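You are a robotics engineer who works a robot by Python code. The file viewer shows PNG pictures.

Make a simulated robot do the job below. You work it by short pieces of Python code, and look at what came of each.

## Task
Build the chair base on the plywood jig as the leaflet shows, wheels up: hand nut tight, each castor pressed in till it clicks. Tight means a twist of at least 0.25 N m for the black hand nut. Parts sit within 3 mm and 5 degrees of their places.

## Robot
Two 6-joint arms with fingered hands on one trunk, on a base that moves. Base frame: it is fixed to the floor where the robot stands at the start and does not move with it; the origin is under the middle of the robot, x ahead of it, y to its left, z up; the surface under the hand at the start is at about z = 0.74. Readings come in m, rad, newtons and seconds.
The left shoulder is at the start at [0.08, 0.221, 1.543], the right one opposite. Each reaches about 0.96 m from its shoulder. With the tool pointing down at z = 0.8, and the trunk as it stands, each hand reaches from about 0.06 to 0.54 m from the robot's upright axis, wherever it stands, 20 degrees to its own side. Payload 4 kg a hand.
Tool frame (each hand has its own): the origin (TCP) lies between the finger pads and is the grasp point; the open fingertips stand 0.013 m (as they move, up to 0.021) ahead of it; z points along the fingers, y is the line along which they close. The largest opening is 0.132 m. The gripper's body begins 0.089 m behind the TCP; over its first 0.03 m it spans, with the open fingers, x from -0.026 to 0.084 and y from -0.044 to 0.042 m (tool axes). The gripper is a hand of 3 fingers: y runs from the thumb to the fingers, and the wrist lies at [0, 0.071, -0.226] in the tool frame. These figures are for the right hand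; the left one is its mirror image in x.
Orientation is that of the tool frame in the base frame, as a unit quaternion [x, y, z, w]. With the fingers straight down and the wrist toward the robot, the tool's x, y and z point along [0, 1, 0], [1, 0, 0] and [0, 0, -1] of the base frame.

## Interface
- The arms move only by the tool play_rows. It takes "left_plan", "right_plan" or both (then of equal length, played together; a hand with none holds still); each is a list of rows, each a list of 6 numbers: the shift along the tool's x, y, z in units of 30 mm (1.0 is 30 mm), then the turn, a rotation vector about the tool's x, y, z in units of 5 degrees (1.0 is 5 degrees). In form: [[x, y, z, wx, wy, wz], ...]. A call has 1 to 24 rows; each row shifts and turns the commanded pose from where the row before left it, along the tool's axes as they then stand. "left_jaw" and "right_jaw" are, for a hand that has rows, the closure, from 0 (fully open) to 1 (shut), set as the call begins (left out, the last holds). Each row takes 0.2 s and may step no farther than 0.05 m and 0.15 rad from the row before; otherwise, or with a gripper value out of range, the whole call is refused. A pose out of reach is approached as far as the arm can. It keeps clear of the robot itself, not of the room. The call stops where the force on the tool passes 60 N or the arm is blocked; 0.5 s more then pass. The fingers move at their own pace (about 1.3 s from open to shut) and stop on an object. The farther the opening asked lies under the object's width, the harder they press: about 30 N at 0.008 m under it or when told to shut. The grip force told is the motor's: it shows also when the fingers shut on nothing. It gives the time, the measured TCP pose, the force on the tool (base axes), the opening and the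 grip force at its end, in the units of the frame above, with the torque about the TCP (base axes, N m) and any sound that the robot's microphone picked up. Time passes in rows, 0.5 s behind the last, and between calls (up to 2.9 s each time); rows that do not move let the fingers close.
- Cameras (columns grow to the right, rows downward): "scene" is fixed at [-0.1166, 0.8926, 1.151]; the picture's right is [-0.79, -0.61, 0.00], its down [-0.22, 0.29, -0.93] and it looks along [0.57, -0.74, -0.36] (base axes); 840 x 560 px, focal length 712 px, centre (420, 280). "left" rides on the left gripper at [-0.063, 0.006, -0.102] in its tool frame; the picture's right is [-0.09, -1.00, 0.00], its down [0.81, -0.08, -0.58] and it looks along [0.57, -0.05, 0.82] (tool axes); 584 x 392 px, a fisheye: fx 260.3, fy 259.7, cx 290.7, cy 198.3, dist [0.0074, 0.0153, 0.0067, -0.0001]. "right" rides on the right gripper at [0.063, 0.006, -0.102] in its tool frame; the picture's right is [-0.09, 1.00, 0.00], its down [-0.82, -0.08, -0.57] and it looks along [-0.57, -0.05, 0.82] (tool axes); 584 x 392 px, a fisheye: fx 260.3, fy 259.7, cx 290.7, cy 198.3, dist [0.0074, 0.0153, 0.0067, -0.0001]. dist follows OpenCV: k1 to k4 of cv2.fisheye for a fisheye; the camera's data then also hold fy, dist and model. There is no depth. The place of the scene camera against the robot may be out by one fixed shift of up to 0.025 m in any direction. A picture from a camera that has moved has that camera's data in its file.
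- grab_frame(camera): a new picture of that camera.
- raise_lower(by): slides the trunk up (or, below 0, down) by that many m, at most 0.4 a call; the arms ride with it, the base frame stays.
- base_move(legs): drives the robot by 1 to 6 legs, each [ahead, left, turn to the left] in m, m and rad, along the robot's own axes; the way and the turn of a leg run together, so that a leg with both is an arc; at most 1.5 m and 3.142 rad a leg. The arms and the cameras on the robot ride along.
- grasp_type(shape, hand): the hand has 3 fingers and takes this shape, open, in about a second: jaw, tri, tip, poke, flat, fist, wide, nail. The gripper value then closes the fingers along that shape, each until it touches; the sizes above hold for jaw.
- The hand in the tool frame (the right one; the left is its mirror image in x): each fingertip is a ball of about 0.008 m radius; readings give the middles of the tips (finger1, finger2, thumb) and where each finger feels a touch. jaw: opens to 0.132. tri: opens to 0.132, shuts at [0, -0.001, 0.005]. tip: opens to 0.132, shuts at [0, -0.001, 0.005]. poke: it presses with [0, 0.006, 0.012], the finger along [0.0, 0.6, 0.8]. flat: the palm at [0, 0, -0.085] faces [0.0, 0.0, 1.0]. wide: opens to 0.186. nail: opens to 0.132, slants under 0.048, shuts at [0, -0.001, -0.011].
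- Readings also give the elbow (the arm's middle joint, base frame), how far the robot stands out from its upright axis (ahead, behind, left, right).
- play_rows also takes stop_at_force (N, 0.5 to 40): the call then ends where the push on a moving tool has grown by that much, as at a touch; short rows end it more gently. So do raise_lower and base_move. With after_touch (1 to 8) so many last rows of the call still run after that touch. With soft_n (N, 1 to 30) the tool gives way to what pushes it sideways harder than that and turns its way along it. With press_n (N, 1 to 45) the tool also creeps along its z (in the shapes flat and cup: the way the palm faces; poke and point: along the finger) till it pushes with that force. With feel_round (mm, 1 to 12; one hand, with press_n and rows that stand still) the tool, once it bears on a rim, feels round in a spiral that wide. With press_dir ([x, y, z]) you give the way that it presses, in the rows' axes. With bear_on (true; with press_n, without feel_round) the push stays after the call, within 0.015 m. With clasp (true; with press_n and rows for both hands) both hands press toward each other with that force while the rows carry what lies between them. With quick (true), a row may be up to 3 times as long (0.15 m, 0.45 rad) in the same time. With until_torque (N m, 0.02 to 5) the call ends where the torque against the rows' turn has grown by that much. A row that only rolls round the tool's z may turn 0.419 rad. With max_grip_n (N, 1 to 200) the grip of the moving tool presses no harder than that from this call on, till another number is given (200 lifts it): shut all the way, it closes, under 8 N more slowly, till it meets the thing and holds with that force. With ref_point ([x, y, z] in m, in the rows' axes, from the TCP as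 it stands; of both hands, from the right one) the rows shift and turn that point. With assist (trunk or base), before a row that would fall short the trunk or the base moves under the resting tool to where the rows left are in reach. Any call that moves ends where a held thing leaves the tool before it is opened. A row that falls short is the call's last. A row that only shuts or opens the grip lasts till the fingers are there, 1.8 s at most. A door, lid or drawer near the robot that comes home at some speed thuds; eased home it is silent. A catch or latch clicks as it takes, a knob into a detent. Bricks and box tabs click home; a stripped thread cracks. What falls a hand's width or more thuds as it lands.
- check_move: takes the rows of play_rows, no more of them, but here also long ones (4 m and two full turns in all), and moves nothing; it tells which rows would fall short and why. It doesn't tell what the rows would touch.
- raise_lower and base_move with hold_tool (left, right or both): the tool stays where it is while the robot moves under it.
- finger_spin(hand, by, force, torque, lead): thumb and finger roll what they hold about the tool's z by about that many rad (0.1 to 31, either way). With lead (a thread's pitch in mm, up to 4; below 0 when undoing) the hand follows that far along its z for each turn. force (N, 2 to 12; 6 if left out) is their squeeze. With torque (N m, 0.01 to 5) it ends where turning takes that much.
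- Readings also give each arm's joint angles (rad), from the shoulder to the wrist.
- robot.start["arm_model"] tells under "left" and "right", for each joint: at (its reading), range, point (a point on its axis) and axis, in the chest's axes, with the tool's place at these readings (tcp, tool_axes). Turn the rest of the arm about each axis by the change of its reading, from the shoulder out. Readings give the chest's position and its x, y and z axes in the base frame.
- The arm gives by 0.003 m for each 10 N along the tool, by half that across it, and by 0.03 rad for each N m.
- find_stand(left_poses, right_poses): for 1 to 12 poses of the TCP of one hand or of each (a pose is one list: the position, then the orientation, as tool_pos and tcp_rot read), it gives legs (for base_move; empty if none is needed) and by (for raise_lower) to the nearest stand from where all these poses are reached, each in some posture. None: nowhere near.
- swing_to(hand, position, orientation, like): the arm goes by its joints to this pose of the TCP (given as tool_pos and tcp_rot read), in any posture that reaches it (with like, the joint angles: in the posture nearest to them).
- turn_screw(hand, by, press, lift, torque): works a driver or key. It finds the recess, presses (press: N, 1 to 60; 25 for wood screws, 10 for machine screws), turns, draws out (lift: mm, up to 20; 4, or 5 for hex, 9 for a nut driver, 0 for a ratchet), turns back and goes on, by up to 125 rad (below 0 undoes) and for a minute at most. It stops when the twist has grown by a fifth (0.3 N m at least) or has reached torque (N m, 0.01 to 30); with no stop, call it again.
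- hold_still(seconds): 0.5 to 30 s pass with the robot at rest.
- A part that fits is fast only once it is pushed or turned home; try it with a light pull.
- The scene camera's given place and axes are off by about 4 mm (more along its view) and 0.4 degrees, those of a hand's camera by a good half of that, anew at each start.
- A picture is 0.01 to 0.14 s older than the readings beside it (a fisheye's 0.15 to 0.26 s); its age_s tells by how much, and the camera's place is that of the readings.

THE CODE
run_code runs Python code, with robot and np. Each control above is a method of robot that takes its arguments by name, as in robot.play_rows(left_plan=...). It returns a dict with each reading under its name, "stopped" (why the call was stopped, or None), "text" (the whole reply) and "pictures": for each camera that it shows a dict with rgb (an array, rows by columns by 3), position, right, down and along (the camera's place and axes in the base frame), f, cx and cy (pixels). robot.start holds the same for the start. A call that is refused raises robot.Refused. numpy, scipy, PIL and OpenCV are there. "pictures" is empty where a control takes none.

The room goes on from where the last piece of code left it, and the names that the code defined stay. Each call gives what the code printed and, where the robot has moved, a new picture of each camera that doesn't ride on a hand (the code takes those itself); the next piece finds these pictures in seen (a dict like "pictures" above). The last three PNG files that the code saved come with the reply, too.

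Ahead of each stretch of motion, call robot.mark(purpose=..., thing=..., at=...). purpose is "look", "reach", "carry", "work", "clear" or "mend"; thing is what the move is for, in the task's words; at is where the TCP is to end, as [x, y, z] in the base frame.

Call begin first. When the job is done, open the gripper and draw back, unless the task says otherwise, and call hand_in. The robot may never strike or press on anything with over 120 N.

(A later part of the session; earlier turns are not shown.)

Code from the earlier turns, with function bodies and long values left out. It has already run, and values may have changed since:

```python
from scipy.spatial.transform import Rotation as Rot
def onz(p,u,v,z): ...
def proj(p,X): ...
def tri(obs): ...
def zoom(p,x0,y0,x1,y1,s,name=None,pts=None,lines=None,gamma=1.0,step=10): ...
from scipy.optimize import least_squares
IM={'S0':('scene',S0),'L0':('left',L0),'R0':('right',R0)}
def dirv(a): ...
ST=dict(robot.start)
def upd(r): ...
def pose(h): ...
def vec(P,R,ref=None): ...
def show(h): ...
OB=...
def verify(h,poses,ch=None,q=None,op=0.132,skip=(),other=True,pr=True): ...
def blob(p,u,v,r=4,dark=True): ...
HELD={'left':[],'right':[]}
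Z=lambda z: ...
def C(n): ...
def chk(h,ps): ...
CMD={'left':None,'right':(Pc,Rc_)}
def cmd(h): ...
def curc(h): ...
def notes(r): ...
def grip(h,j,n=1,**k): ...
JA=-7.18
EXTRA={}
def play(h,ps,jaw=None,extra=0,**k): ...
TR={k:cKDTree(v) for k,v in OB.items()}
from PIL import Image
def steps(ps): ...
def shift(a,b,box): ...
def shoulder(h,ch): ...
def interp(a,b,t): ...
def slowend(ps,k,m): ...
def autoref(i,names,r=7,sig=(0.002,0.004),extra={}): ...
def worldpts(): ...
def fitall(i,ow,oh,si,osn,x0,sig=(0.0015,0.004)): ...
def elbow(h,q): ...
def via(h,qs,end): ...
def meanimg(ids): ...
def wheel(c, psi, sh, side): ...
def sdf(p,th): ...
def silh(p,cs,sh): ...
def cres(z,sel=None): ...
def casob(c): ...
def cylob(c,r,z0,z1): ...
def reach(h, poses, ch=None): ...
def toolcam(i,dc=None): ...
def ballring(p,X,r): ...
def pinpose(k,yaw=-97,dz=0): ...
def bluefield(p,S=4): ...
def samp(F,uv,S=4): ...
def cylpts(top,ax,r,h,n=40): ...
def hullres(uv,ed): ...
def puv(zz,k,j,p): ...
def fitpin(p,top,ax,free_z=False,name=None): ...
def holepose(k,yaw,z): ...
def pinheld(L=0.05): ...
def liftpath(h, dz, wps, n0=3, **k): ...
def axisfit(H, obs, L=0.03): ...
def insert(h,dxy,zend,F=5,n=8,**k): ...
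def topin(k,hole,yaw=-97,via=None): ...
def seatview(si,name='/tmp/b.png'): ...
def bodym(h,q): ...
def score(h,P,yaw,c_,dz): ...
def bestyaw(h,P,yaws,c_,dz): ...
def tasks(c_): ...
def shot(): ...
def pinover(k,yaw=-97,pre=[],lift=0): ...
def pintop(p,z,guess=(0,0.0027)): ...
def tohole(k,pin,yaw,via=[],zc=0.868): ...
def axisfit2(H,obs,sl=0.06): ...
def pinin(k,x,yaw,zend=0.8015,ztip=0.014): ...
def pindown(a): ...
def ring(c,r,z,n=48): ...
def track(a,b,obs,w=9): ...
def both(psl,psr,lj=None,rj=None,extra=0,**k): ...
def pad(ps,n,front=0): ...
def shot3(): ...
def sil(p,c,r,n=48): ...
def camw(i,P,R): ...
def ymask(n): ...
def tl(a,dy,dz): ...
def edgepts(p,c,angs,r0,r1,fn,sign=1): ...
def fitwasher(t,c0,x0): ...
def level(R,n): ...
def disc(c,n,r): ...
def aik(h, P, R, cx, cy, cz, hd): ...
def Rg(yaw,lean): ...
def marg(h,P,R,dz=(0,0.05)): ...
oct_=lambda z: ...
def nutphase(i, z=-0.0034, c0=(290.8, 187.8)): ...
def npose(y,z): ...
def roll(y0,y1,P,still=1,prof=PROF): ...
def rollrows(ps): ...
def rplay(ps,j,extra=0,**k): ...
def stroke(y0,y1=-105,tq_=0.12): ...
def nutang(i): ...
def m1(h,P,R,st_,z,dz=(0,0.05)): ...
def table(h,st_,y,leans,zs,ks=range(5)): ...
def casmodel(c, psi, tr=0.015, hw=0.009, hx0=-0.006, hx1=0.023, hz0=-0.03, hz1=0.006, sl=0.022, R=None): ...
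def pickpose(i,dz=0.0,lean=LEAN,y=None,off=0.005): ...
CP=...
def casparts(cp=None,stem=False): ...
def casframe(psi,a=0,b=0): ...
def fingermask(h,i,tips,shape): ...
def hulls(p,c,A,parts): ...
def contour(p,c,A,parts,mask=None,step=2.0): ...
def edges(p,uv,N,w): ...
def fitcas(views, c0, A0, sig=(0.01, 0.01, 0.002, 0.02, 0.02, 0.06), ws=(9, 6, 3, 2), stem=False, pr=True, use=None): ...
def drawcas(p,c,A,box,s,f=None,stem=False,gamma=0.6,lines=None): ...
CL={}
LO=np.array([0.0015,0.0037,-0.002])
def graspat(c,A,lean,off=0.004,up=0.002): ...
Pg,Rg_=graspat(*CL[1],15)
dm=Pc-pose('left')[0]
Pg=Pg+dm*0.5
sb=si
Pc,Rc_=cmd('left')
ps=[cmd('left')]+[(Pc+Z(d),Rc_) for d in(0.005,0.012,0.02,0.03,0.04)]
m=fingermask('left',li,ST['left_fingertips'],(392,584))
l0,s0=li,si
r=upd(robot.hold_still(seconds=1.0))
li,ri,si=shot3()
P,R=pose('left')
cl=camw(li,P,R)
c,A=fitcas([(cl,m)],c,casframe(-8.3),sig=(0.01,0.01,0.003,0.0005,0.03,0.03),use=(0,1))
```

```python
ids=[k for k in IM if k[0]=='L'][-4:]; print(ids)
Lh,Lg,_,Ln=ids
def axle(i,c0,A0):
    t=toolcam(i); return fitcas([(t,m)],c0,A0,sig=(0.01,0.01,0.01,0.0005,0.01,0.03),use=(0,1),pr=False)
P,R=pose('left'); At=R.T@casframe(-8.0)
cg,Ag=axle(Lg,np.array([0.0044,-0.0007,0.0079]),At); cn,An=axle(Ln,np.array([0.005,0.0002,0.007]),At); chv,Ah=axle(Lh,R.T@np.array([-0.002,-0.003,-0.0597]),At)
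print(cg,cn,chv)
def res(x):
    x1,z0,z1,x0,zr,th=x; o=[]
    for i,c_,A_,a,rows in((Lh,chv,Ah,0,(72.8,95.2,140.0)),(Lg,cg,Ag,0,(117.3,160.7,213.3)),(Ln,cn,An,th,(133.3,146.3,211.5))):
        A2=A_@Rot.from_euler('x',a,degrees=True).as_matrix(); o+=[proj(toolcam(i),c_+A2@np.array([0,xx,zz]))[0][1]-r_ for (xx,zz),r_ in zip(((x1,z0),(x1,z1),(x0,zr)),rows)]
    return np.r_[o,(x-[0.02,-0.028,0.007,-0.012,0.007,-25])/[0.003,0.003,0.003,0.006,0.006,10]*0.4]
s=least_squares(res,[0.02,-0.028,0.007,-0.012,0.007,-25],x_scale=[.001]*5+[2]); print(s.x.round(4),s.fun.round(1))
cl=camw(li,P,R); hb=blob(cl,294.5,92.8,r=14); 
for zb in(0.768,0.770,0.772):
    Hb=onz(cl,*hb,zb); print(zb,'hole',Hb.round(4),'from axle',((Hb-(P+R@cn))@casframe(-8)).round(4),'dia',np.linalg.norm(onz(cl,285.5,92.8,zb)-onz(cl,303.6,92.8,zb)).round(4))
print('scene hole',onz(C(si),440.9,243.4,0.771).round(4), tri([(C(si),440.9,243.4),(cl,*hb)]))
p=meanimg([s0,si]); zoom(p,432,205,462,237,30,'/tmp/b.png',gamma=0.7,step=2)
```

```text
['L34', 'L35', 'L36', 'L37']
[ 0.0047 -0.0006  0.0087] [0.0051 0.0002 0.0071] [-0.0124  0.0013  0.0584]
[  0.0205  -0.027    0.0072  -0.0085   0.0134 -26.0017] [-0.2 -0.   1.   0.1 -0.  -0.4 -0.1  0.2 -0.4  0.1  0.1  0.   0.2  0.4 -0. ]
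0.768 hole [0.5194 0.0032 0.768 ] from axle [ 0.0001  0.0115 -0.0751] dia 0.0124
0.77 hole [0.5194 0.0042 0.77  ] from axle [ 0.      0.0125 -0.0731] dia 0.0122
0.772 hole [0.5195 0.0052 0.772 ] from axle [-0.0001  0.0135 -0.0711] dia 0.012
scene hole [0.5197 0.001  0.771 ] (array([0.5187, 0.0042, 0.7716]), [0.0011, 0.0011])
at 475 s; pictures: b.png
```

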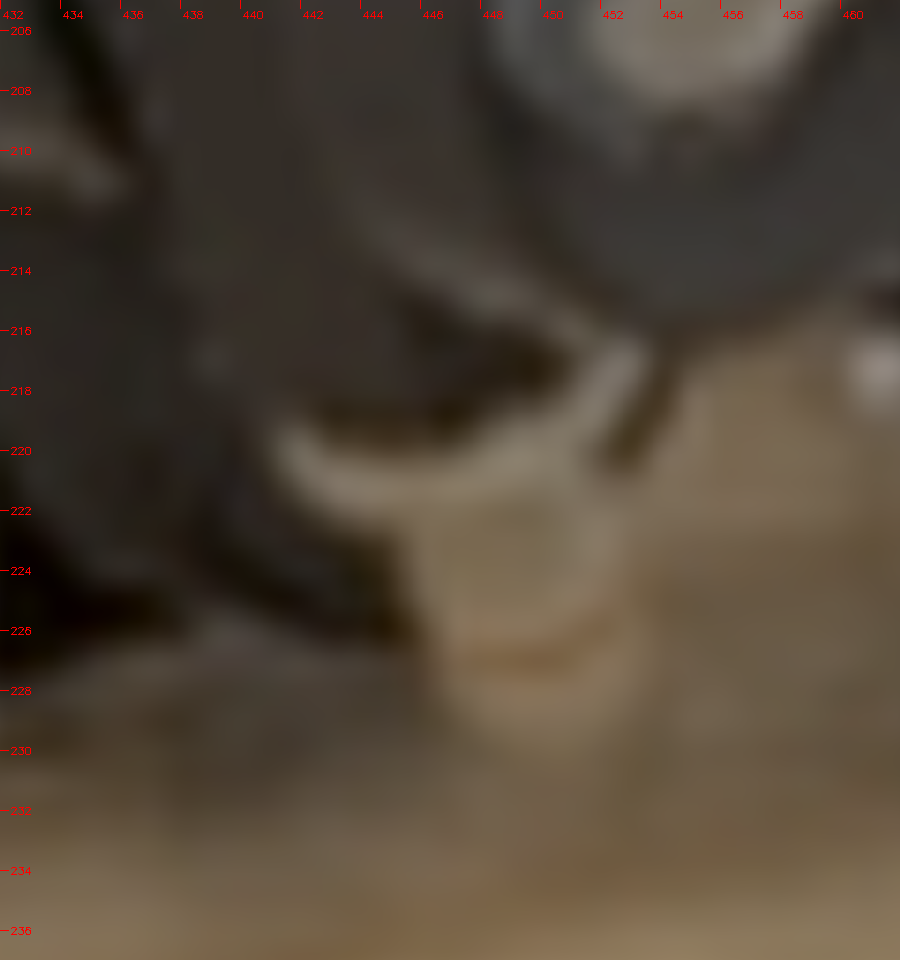

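```python
CP.update(x1=0.0205,z0=-0.027,z1=0.0072,x0=-0.012,sr=0.0055,cz=-0.030,sl=0.0205,tr=0.012)
def tipoff(th): return Rot.from_euler('x',th,degrees=True).apply([0,0.012,-0.0505])
def legdir(k): return JA+72*k
def placepose(Sk,k,ct,At,dx,dz,lean=15):
    # axle at dx (toward the hub) and dz from the socket's mouth; ct, At: castor in the tool
    a=legdir(k); R=Rg(a-90,lean); ax=R@At[:,0]; e=(np.degrees(np.arctan2(ax[1],ax[0]))-(a+90)+180)%360-180
    R=Rot.from_euler('z',-e,degrees=True).as_matrix()@R; ax=R@At[:,0]; R=Rot.from_rotvec(np.cross(ax,dirv(a+90))).as_matrix()@R
    return Sk-dx*dirv(a)+Z(dz)-R@ct,R
def heldcas(ct,At,th=-25):
    A2=At@Rot.from_euler('x',th,degrees=True).as_matrix()
    return [(ct+At@[s*0.017,0.016*np.cos(a),0.016*np.sin(a)],0.009) for s in(1,-1) for a in np.arange(10)*np.pi/5]+[(ct+A2@[0,0.012,z],r_) for z,r_ in((-0.024,0.011),(-0.038,0.006),(-0.046,0.006))]
HELD['left']=heldcas(cn,An); OB.pop('cas1',None); TR.pop('cas1',None)
S0l=EXTRA['S0']+[0.002,0.003,-0.0025]
Ph,Rh=placepose(S0l,0,cn,An,0.009,0.0527+0.024); wh=vec(Ph,Rh,-97); print(wh)
w0=curc('left'); 
def wl(P,y,l): return vec(np.array(P),Rg(y,l),y)
ps=liftpath('left',0.03,[wl([0.535,0.07,0.912],-170,15),wl([0.60,0.26,0.912],-115,15),wh],v=0.036,blend=0.05); ps=slowend(ps,2,3)
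steps(ps); verify('left',[(P-LO,R) for P,R in ps],op=0.05); ok=chk('left',ps)
cam=camw(li,Ph,Rh); print('socket px',proj(cam,S0l).round(1))
```

```text
[  0.6258   0.337    0.8824 -96.5383  -1.9154 -14.8764]
max step 0.032 m 0.125 rad
left 18 rows; ikerr 0.0000 margin (0.45, 4, 18) dq 0.07 clear (0.021, 'block', 'held', 0) other arm 0.239 qend [-0.04 -0.04  1.81 -0.7  -1.55 -1.5 ]
every row is in reach
socket px [[290.8 116.2]]
at 475 s; pictures: scene
```

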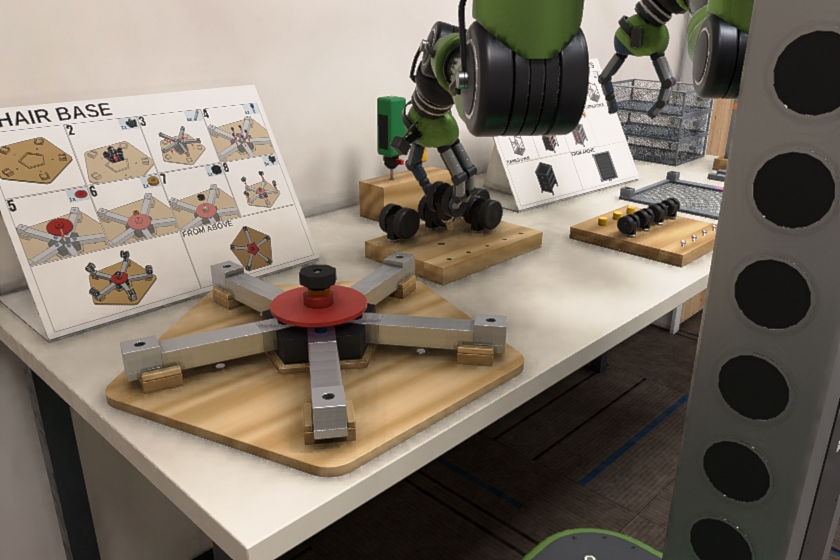

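```python
r=play('left',ps,extra=2); print(r.get('left_touch'))
li,ri,si=shot3(); P,R=pose('left'); cl=camw(li,P,R)
zoom(cl,220,70,370,240,7,'/tmp/a.png',gamma=0.7,pts=[S0l]); zoom(C(si),185,175,275,290,9,'/tmp/b.png',gamma=0.7)
```

```text
left P [0.6274 0.3373 0.8817] yaw -96.59 tilt [ -1.99 -14.51] F [0.4, 0.8, -1.1] T [0.01, 0.03, -0.02] w 0.0451 g 30.6 q [-0.03 -0.04  1.81 -0.7  -1.54 -1.51]
  meas-cmd mm [ 1.6  0.3 -0.7] deg [-0.05 -0.07  0.37]
  joint err mrad [ 2.9  7.4 -8.6  2.8 -1.5 -6. ] last moves [ 67.  30. -66. -13.  -7.  68.]
[[-0.0118, 0.0245, 0.0052], [0.0125, 0.0252, 0.0043], [-0.0002, -0.0246, 0.0028]]
at 479 s; pictures: scene, a.png, b.png
```

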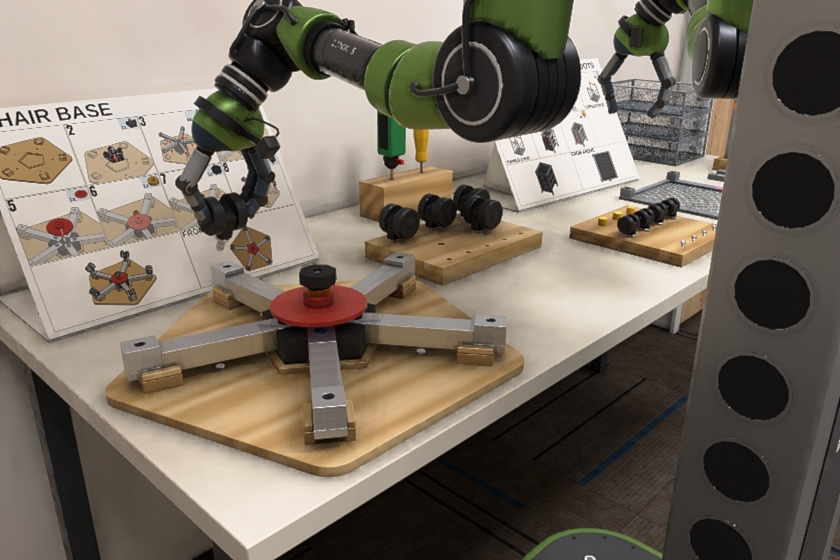

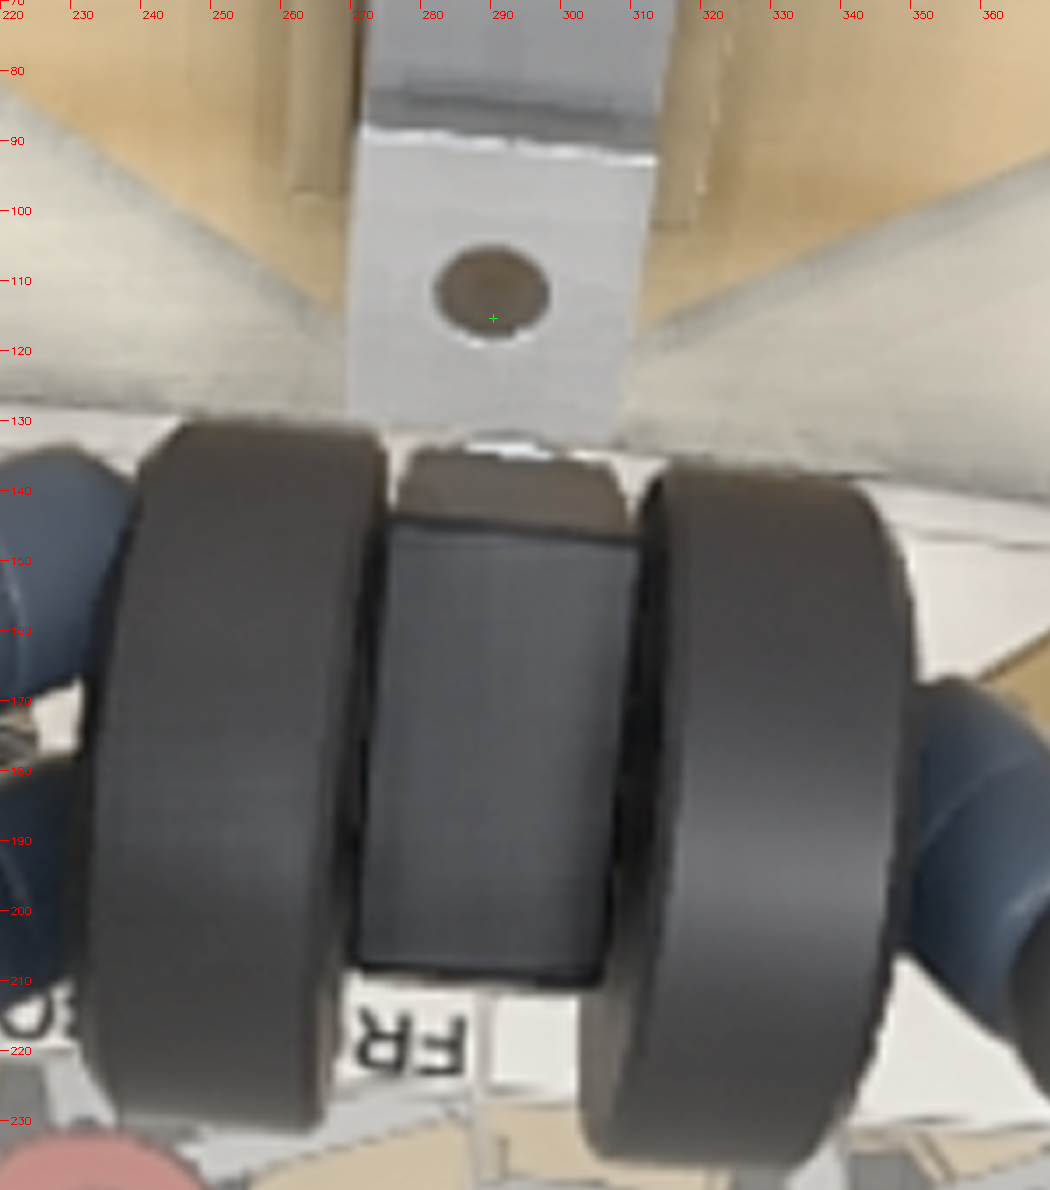

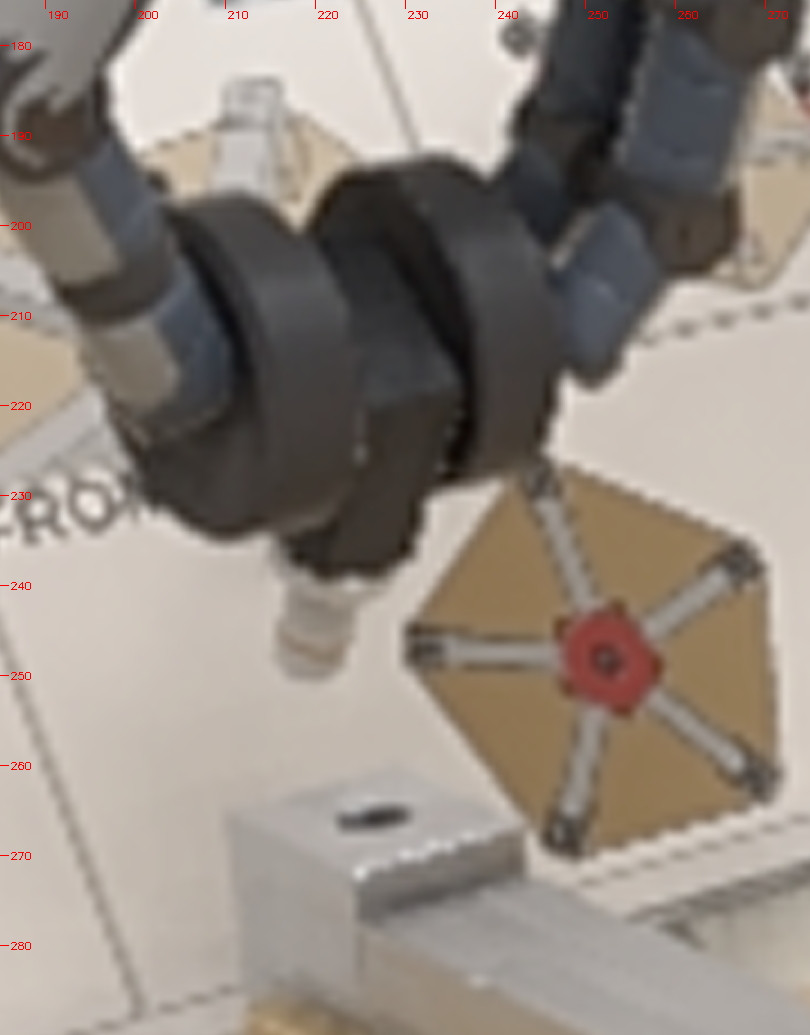

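```python
def hangangle(p,c,A,row_b,row_t):
    f=lambda a:[proj(p,c+A@Rot.from_euler('x',a[0],degrees=True).apply([0,CP['x1'],z]))[0][1]-r_ for z,r_ in((CP['z0'],row_b),(CP['z1'],row_t))]
    s=least_squares(f,[-25]); return s.x[0],s.fun.round(1)
def fixA(A):
    ax=A[:,0]; y=np.cross(Z(1),ax); y/=np.linalg.norm(y); return np.c_[ax,y,np.cross(ax,y)]
m=fingermask('left',li,ST['left_fingertips'],(392,584))
c,A=fitcas([(cl,m)],P+R@cn,fixA(R@An),sig=(0.01,0.01,0.01,0.0005,0.02,0.03),use=(0,1)); A=fixA(A); print('axle',c.round(4),'in tool',(R.T@(c-P)).round(4),'axis',A[:,0].round(3))
th,rs=hangangle(cl,c,A,135.0,145.8); print('hang',th,rs)
sp=blob(cl,290.3,111.7,r=13); print(sp)
for z in(0.798,0.800,0.802): print(z,onz(cl,*sp,z).round(4),'width',np.linalg.norm(onz(cl,271.3,88.2,z)-onz(cl,313.8,92.8,z)).round(4),'mouth',np.linalg.norm(onz(cl,281.9,111.7,z)-onz(cl,298.7,111.7,z)).round(4))
Sl=onz(cl,*sp,0.800); ss=blob(C(si),226.4,265.7,r=6); Sm=onz(C(si),*ss,0.8027); print('scene socket',ss,Sm.round(4))
off=Sm-Sl
for th_ in(th,-24,-28):
    tip=c+A@tipoff(th_); print(th_,'tip-socket',((tip-Sl)@A).round(4),'scene px',proj(C(si),tip+off).round(1))
A2=A@Rot.from_euler('x',th,degrees=True).as_matrix()
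drawcas(C(si),c+off,A2,(195,185,255,275),12,'/tmp/b.png',stem=True,gamma=0.7,lines=[ring(Sm,0.0058,Sm[2])])
```

```text
castor shift mm [-0.6  0.5  0.6] turn deg [-0.  -0.9  0.8] n [122] med res px 0.27
axle [0.6334 0.3368 0.8767] in tool [ 0.0046 -0.0002  0.0063] axis [0.113 0.993 0.014]
hang -27.822149289304967 [-0.3 -0.5]
(np.float64(290.24), np.float64(111.71))
0.798 [0.6394 0.3347 0.798 ] width 0.0296 mouth 0.0123
0.8 [0.6382 0.3348 0.8   ] width 0.0293 mouth 0.0121
0.802 [0.637  0.3348 0.802 ] width 0.0289 mouth 0.012
scene socket (np.float64(226.76), np.float64(266.43)) [0.638  0.333  0.8027]
-27.822149289304967 tip-socket [ 0.0025 -0.0079  0.0264] scene px [[220.2 246.9]]
-24 tip-socket [ 0.0025 -0.0045  0.0257] scene px [[221.6 248. ]]
-28 tip-socket [ 0.0025 -0.0081  0.0265] scene px [[220.1 246.9]]
at 479 s; pictures: b.png
```

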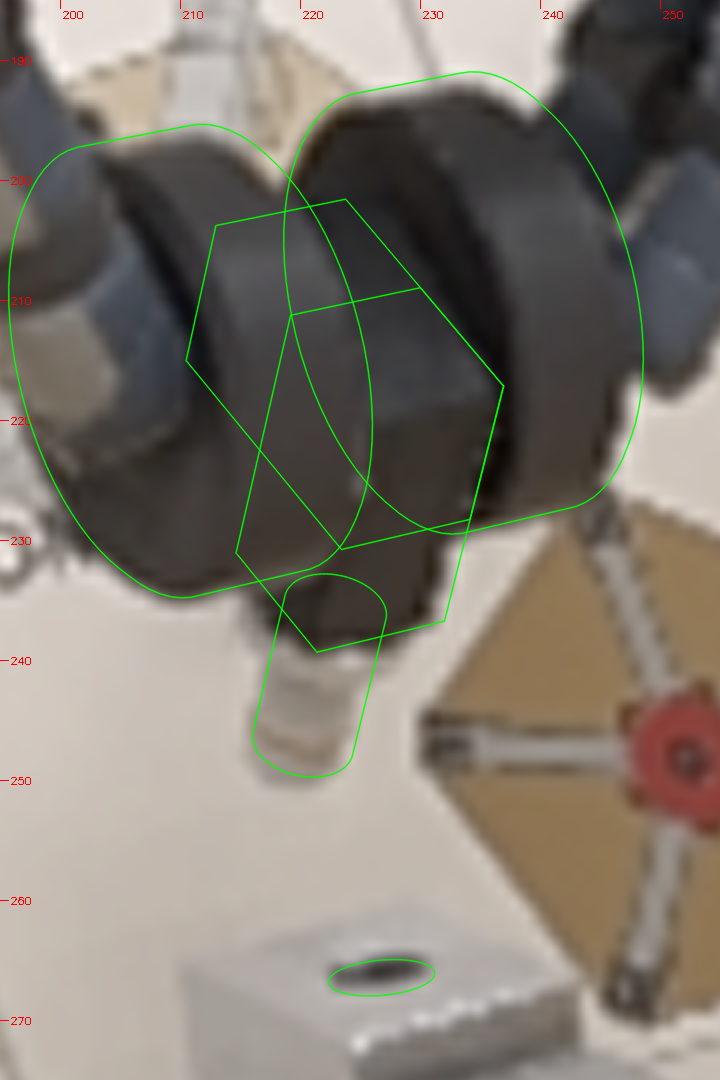

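```python
ct=R.T@(c-P); At=R.T@A; Pc,Rc_=cmd('left'); dm=(Pc-P)*0.5; dR=Rc_@R.T
def pp(dx,dz,lat=0.0):
    Pq,Rq=placepose(Sl,0,ct,At,dx,dz); return Pq+dm+lat*dirv(legdir(0)+90),Rq
dx0=-tipoff(th)[1]-0.002
e=pp(dx0,0.060); ps=[cmd('left')]+[interp(cmd('left'),e,f) for f in(0.25,0.65,1)]+[pp(dx0,z) for z in(0.056,0.053,0.0505,0.048,0.046)]
r=play('left',ps,stop_at_force=2.5); print(r.get('left_touch'))
r=upd(robot.hold_still(seconds=0.5)); print(r.get('left_mean force'))
li,ri,si=shot3(); P,R=pose('left'); cl=camw(li,P,R); print('axle-socket',((P+R@ct-Sl)@A).round(4))
zoom(cl,220,70,370,240,7,'/tmp/a.png',gamma=0.7,pts=[Sl]); zoom(C(si),195,200,265,290,12,'/tmp/b.png',gamma=0.7)
```

```text
STOPPED stopped in row 8 (left hand): the force on the tool changed by as much as was asked; the commanded pose now lies on the row's line, as far along as the tool got
  >> stopped in row 8 (left hand): the force on the tool changed by as much as was asked; the commanded pose now lies on the row's line, as far along as the tool got
left P [0.6217 0.3361 0.8583] yaw -97.05 tilt [ -2.95 -14.32] F [-0.2, -0.5, -1.2] T [-0.04, 0.0, 0.01] w 0.0454 g 29.4 q [-0.02 -0.06  1.76 -0.69 -1.49 -1.48]
[[-0.0125, 0.025, 0.0053], [0.0124, 0.0247, 0.0051], [-0.0002, -0.025, 0.0026]]
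[0.0, -0.75, -0.48]
axle-socket [0.0004 0.011  0.0536]
at 482 s; pictures: scene, a.png, b.png
```

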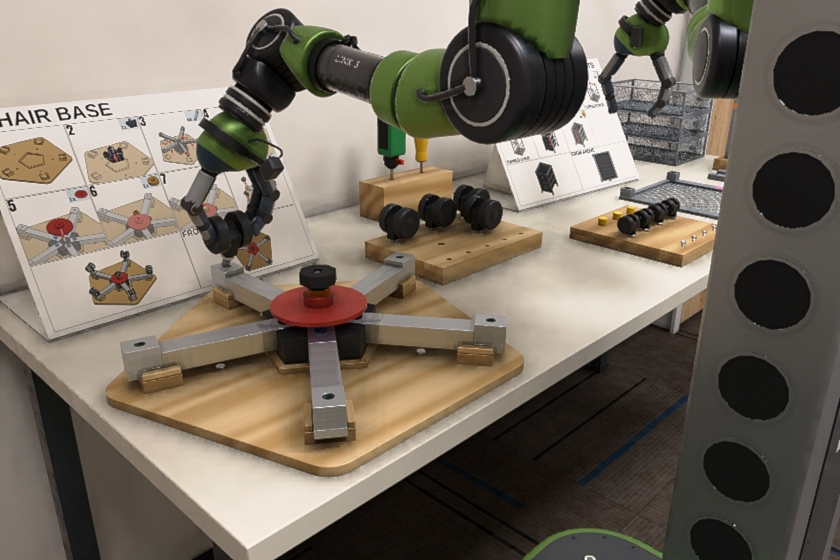

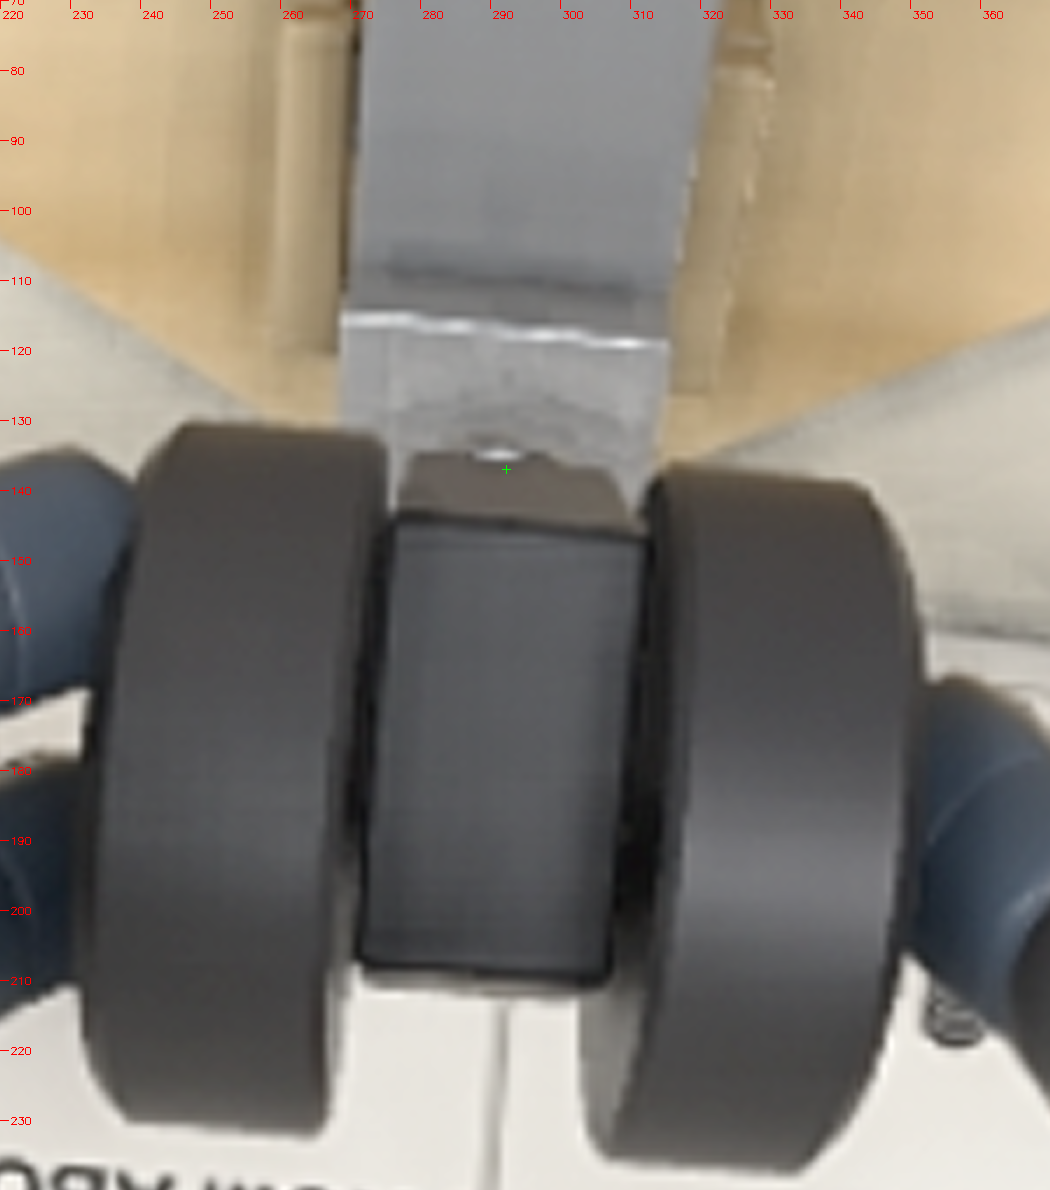

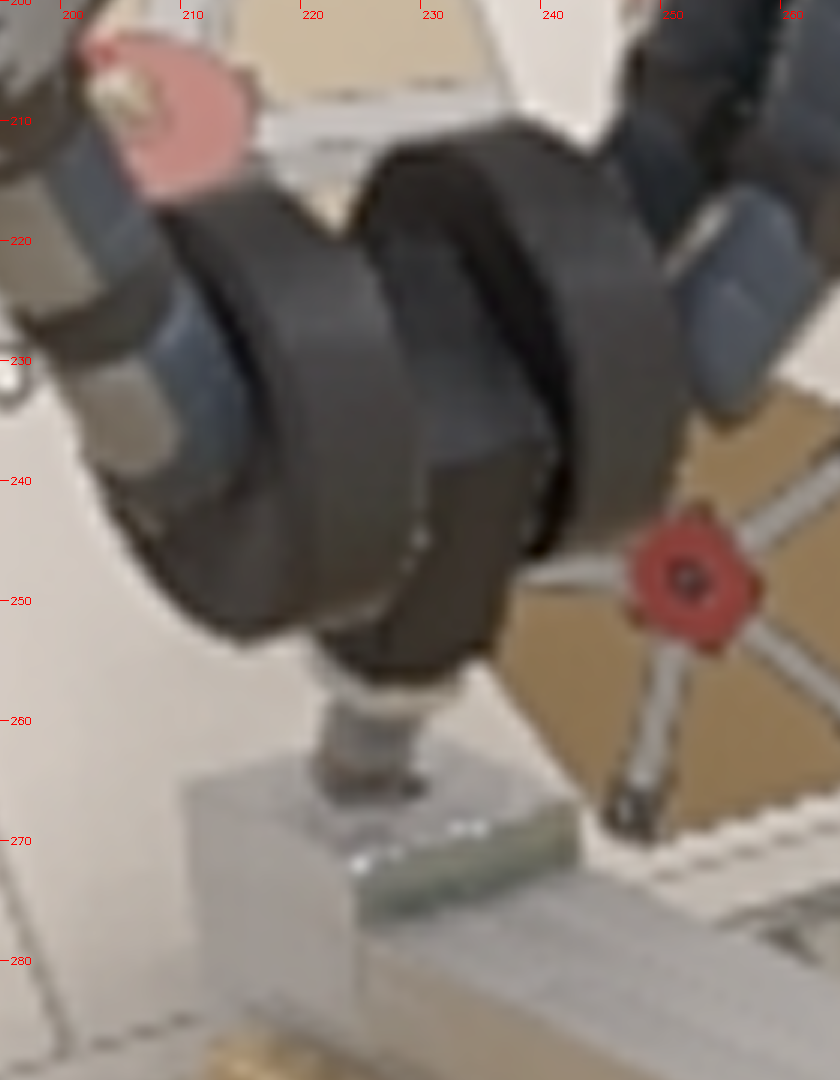

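```python
import inspect
li,ri,si=shot3()
print(li,ri,si)
show('left')
p=C[li] if isinstance(C,dict) else C(li)
Image.fromarray(p['rgb']).resize((1168,784),Image.BICUBIC).save('a.png')
ps_=C[si] if isinstance(C,dict) else C(si)
u=proj(ps_,np.array([EXTRA['S0']]))[0]; print(u)
zoom(ps_,u[0]-45,u[1]-60,u[0]+45,u[1]+20,10,'b.png',gamma=0.7)
Image.fromarray(ps_['rgb']).save('c.png')
```

```text
L40 R106 S93
left P [0.6213 0.3363 0.8585] yaw -97.05 tilt [ -2.85 -14.56] F [-1.7, -0.3, -0.1] T [-0.07, 0.01, 0.01] w 0.0454 g 29.7 q [-0.02 -0.06  1.76 -0.69 -1.49 -1.48]
[226.8445 265.9636]
at 482 s; pictures: a.png, b.png, c.png
```

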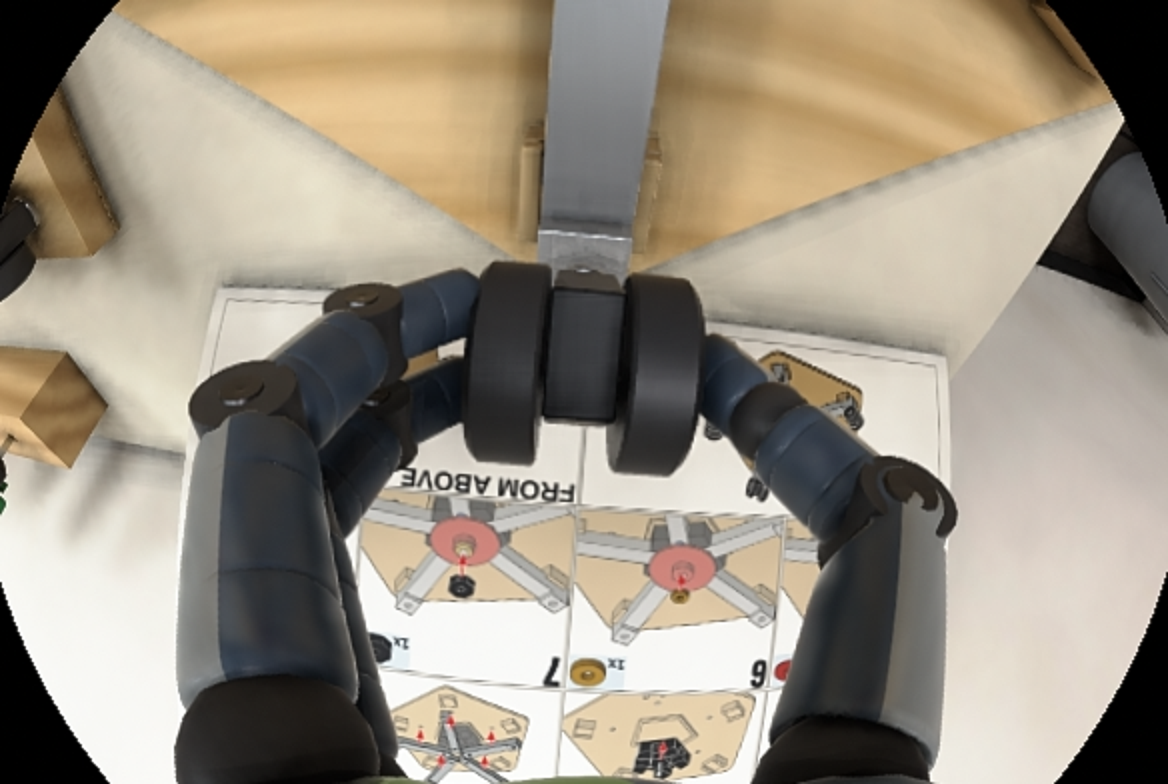

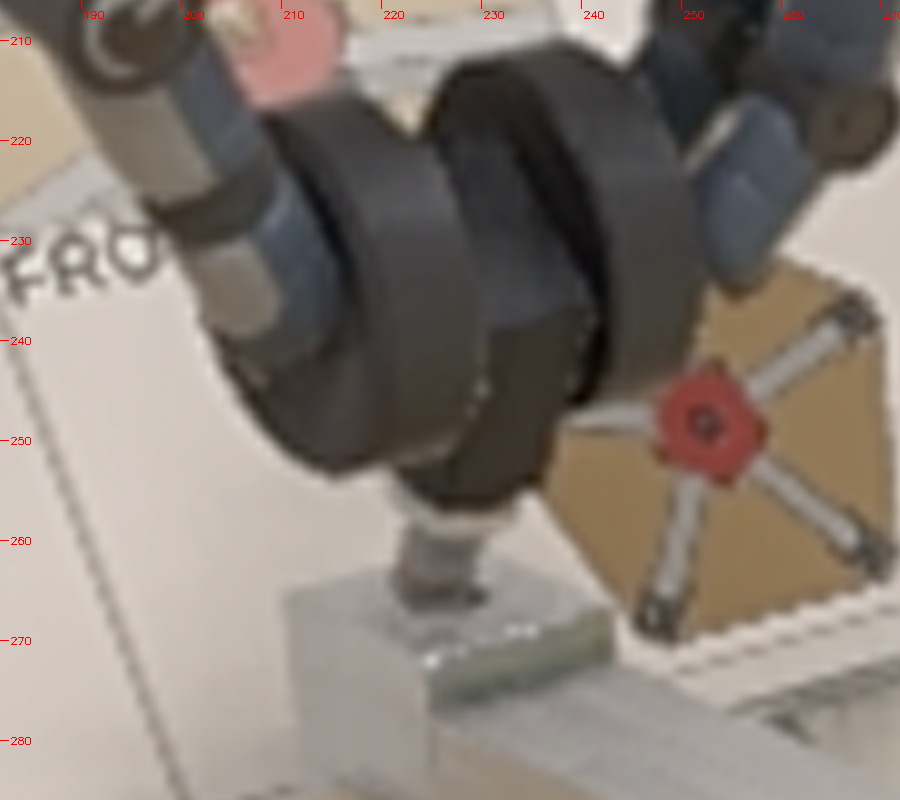

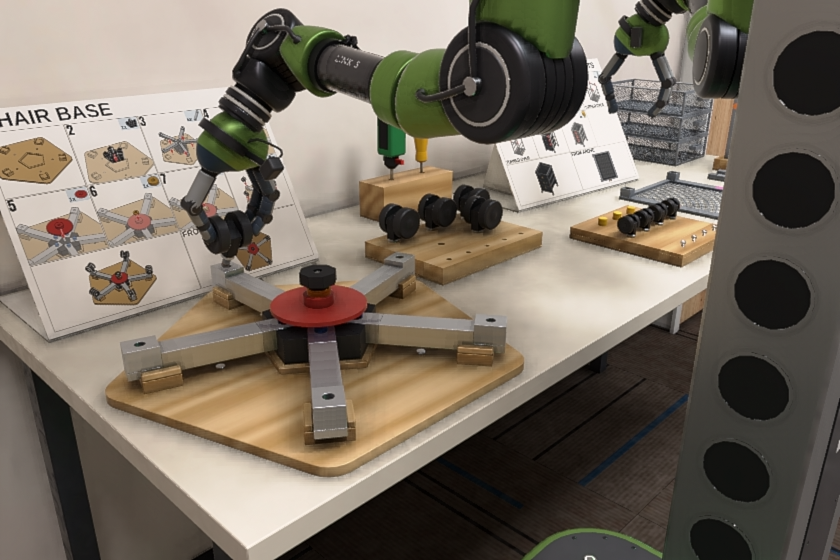

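```python
def axrel(h,Sk,k,ct):
    P,R=pose(h); d=P+R@ct-Sk; a=legdir(k); return np.array([d@dirv(a+90),-d@dirv(a),d[2]]).round(4)
def prow(h,dws,**k):
    # rows given as world shifts, no turn
    P,R=pose(h); rows=[np.r_[R.T@np.array(d)/0.03,0,0,0].round(5).tolist() for d in dws]
    if 'press_n' in k: k['press_dir']=(R.T@np.array([0,0,-1.])).round(5).tolist()
    r=upd(robot.play_rows(**{h+'_plan':rows},**k)); CMD[h]=None; notes(r); show(h); return r
inw=-dirv(legdir(0))
print(axrel('left',Sl,0,ct))
P,R=pose('left')
robot.mark(purpose='work',thing='castor into its socket',at=(P+Z(-0.005)).round(4).tolist())
r=prow('left',[inw*0.002]+[np.zeros(3)]*6,press_n=3)
print(r['text'][:900])
print(axrel('left',Sl,0,ct))
li,ri,si=shot3()
def look2(k,li,si):
    p=C[li]; zoom(p,215,70,370,250,5,'a.png',gamma=0.6)
    ps_=C[si]; u=proj(ps_,np.array([EXTRA['S%d'%k]]))[0]
    zoom(ps_,u[0]-45,u[1]-60,u[0]+45,u[1]+20,10,'b.png',gamma=0.7)
look2(0,li,si)
```

```text
[-0.0004  0.011   0.0536]
left P [0.6189 0.3382 0.8575] yaw -97.05 tilt [ -2.96 -14.44] F [-1.4, -0.8, 2.3] T [-0.08, 0.0, -0.03] w 0.0454 g 30.1 q [-0.02 -0.06  1.76 -0.69 -1.48 -1.48]
clock: 483.3
left_tool_pos: [0.6189, 0.3382, 0.8575]
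left_tcp_rot: [0.99, -0.061, 0.127, 0.018]
left_force: [-1.4, -0.8, 2.3]
left_mean force: [-0.82, -1.53, 0.53]
left_torque: [-0.08, 0.0, -0.03]
left_gripper_width: 0.0454
left_grip_force: 30.1
left_shape: jaw
left_fingertips: [[-0.012, 0.03, 0.0051], [0.0123, 0.0291, 0.0054], [-0.0002, -0.0299, 0.0029]]
left_touch: [[-0.012, 0.0252, 0.005], [0.0115, 0.0255, 0.0048], [0.0003, -0.0243, 0.0039]]
left_joint angles: [-0.019, -0.061, 0.0, 1.761, -0.686, -1.482, -1.475]
left_elbow: [0.2122, 0.3283, 1.0688]
right_tool_pos: [0.3603, -0.3505, 0.9594]
right_tcp_rot: [0.754, -0.657, 0.0, 0.001]
right_force: [0.1, -0.3, 0.6]
right_mean force: [0.15, 0.01, 0.11]
right_torque: [0.0, -0.02, -0.03]
right_gripper_width: 0.0535
right_grip_force: 0.1
right_shape: tip
right_fingertips: [[0.0128, 0.034, 0.0049], [-0.0114, 0.0352, 0.0051], [-0.0003, -0.0361,
[0.0011 0.0136 0.0525]
Traceback (most recent call last):
  File "code252", line 21, in <module>
    look2(0,li,si)
    ~~~~~^^^^^^^^^
  File "code252", line 18, in look2
    p=C[li]; zoom(p,215,70,370,250,5,'a.png',gamma=0.6)
      ~^^^^
TypeError: 'function' object is not subscriptable
at 483 s; pictures: scene
```

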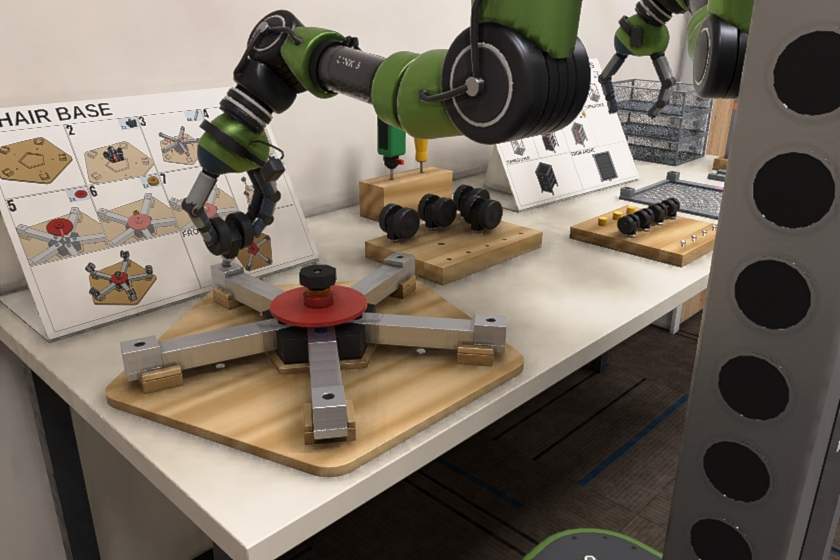

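```python
def look2(k,li,si):
    p=C(li); zoom(p,215,70,370,250,5,'a.png',gamma=0.6)
    ps_=C(si); u=proj(ps_,np.array([EXTRA['S%d'%k]]))[0]
    zoom(ps_,u[0]-25,u[1]-30,u[0]+25,u[1]+12,18,'b.png',gamma=0.7,step=5)
look2(0,li,si)
P,R=pose('left'); cam=camw(li,P,R)
zoom(cam,265,105,320,155,16,'c.png',gamma=0.6,step=5,lines=[ring(Sl,0.006)] if True else None)
print(r['text'][900:])
```

```text
Traceback (most recent call last):
  File "code253", line 8, in <module>
    zoom(cam,265,105,320,155,16,'c.png',gamma=0.6,step=5,lines=[ring(Sl,0.006)] if True else None)
                                                                ~~~~^^^^^^^^^^
TypeError: ring() missing 1 required positional argument: 'z'
at 483 s; pictures: a.png, b.png
```

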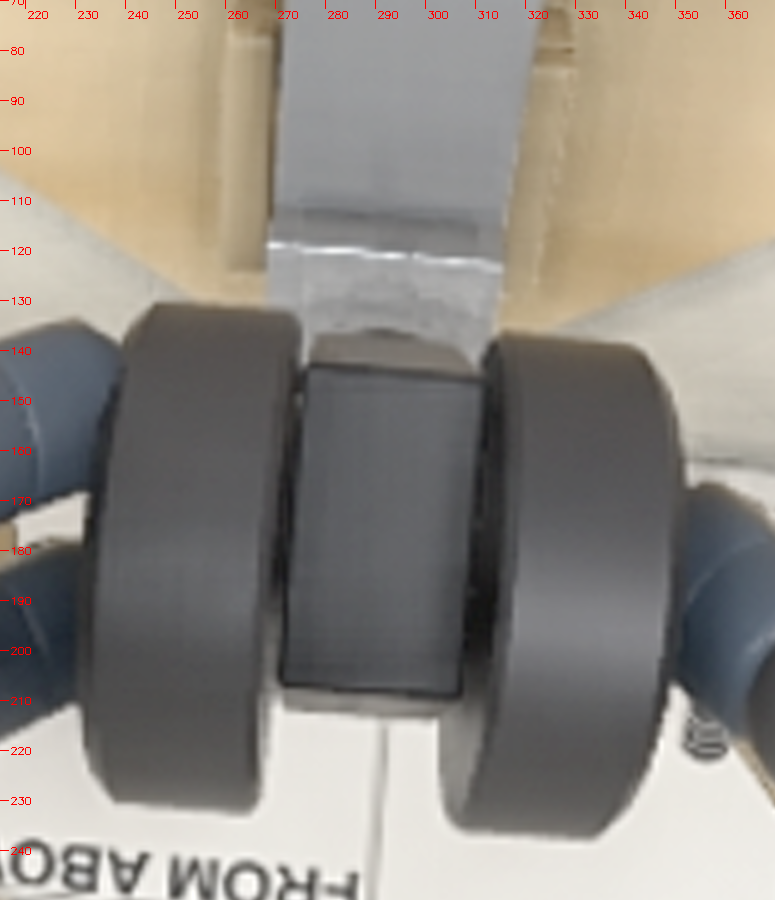

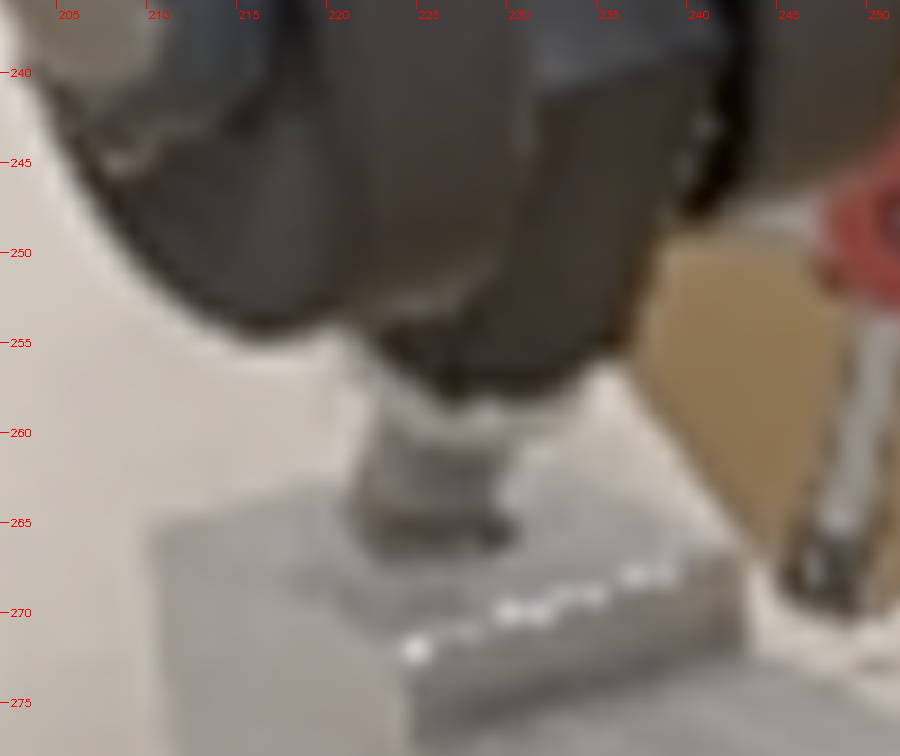

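```python
P,R=pose('left'); cam=camw(li,P,R); c=P+R@ct; A=fixA(R@At)
def hang2(p,c,A,row_t,row_f):
    f=lambda a:[proj(p,c+A@Rot.from_euler('x',a[0],degrees=True).apply([0,y,CP['z1']]))[0][1]-r_ for y,r_ in((CP['x1'],row_t),(CP['x0'],row_f))]
    s=least_squares(f,[-25]); return s.x[0],s.fun.round(1)
print(hangangle(cam,c,A,138,143.5),hang2(cam,c,A,143.5,208))
for t in(-25,-30,-35,-40):
    Rx=Rot.from_euler('x',t,degrees=True)
    print(t,[proj(cam,c+A@Rx.apply([0,y,z]))[0].round(1) for y,z in((CP['x1'],CP['z0']),(CP['x1'],CP['z1']),(CP['x0'],CP['z1']),(CP['tr']+CP['cr'],CP['cz']))], (c+A@tipoff(t)-Sl).round(4))
```

```text
(np.float64(-32.36605951623791), array([0. , 0.1])) (np.float64(-37.078818897628615), array([-1.4,  2.9]))
-25 [array([293.2, 132.7]), array([293.8, 146.5]), array([286.9, 211.9]), array([293.2, 131.7])] [-0.003   0.0015  0.0017]
-30 [array([292.8, 136.3]), array([293.9, 144.4]), array([287. , 211.7]), array([292.7, 135.7])] [0.0014 0.0009 0.0028]
-35 [array([292.3, 140. ]), array([294. , 142.7]), array([287.1, 211.2]), array([292.2, 139.9])] [0.0056 0.0004 0.0043]
-40 [array([291.8, 144. ]), array([294. , 141.3]), array([287.2, 210.5]), array([291.7, 144.2])] [ 0.0097 -0.0001  0.0061]
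at 483 s; pictures: none, as the robot has not moved
```

```python
ps_=C(si); S0=np.array(EXTRA['S0']); print(S0, Sl-S0, LO)
u=proj(ps_,np.array([S0]))[0]; box=np.array([u[0]-25,u[1]-30,u[0]+25,u[1]+12]).round()
A2=A@Rot.from_euler('x',-32,degrees=True).as_matrix()
cm=c-(Sl-S0)
drawcas(ps_,cm,A2,box,18,'a.png',stem=True,gamma=0.8,lines=[ring(S0,0.006,S0[2])])
box2=np.array([u[0]-45,u[1]-60,u[0]+45,u[1]+20]).round()
drawcas(ps_,cm,A2,box2,10,'b.png',stem=True,gamma=0.7,lines=[ring(S0,0.006,S0[2])])
drawcas(cam,c,A2,np.array([215,70,370,250]),5,'c.png',stem=True,lines=[ring(Sl,0.006,Sl[2])])
```

```text
[0.6394 0.3318 0.8027] [-0.0011  0.0029 -0.0027] [ 0.0015  0.0037 -0.002 ]
at 483 s; pictures: a.png, b.png, c.png
```

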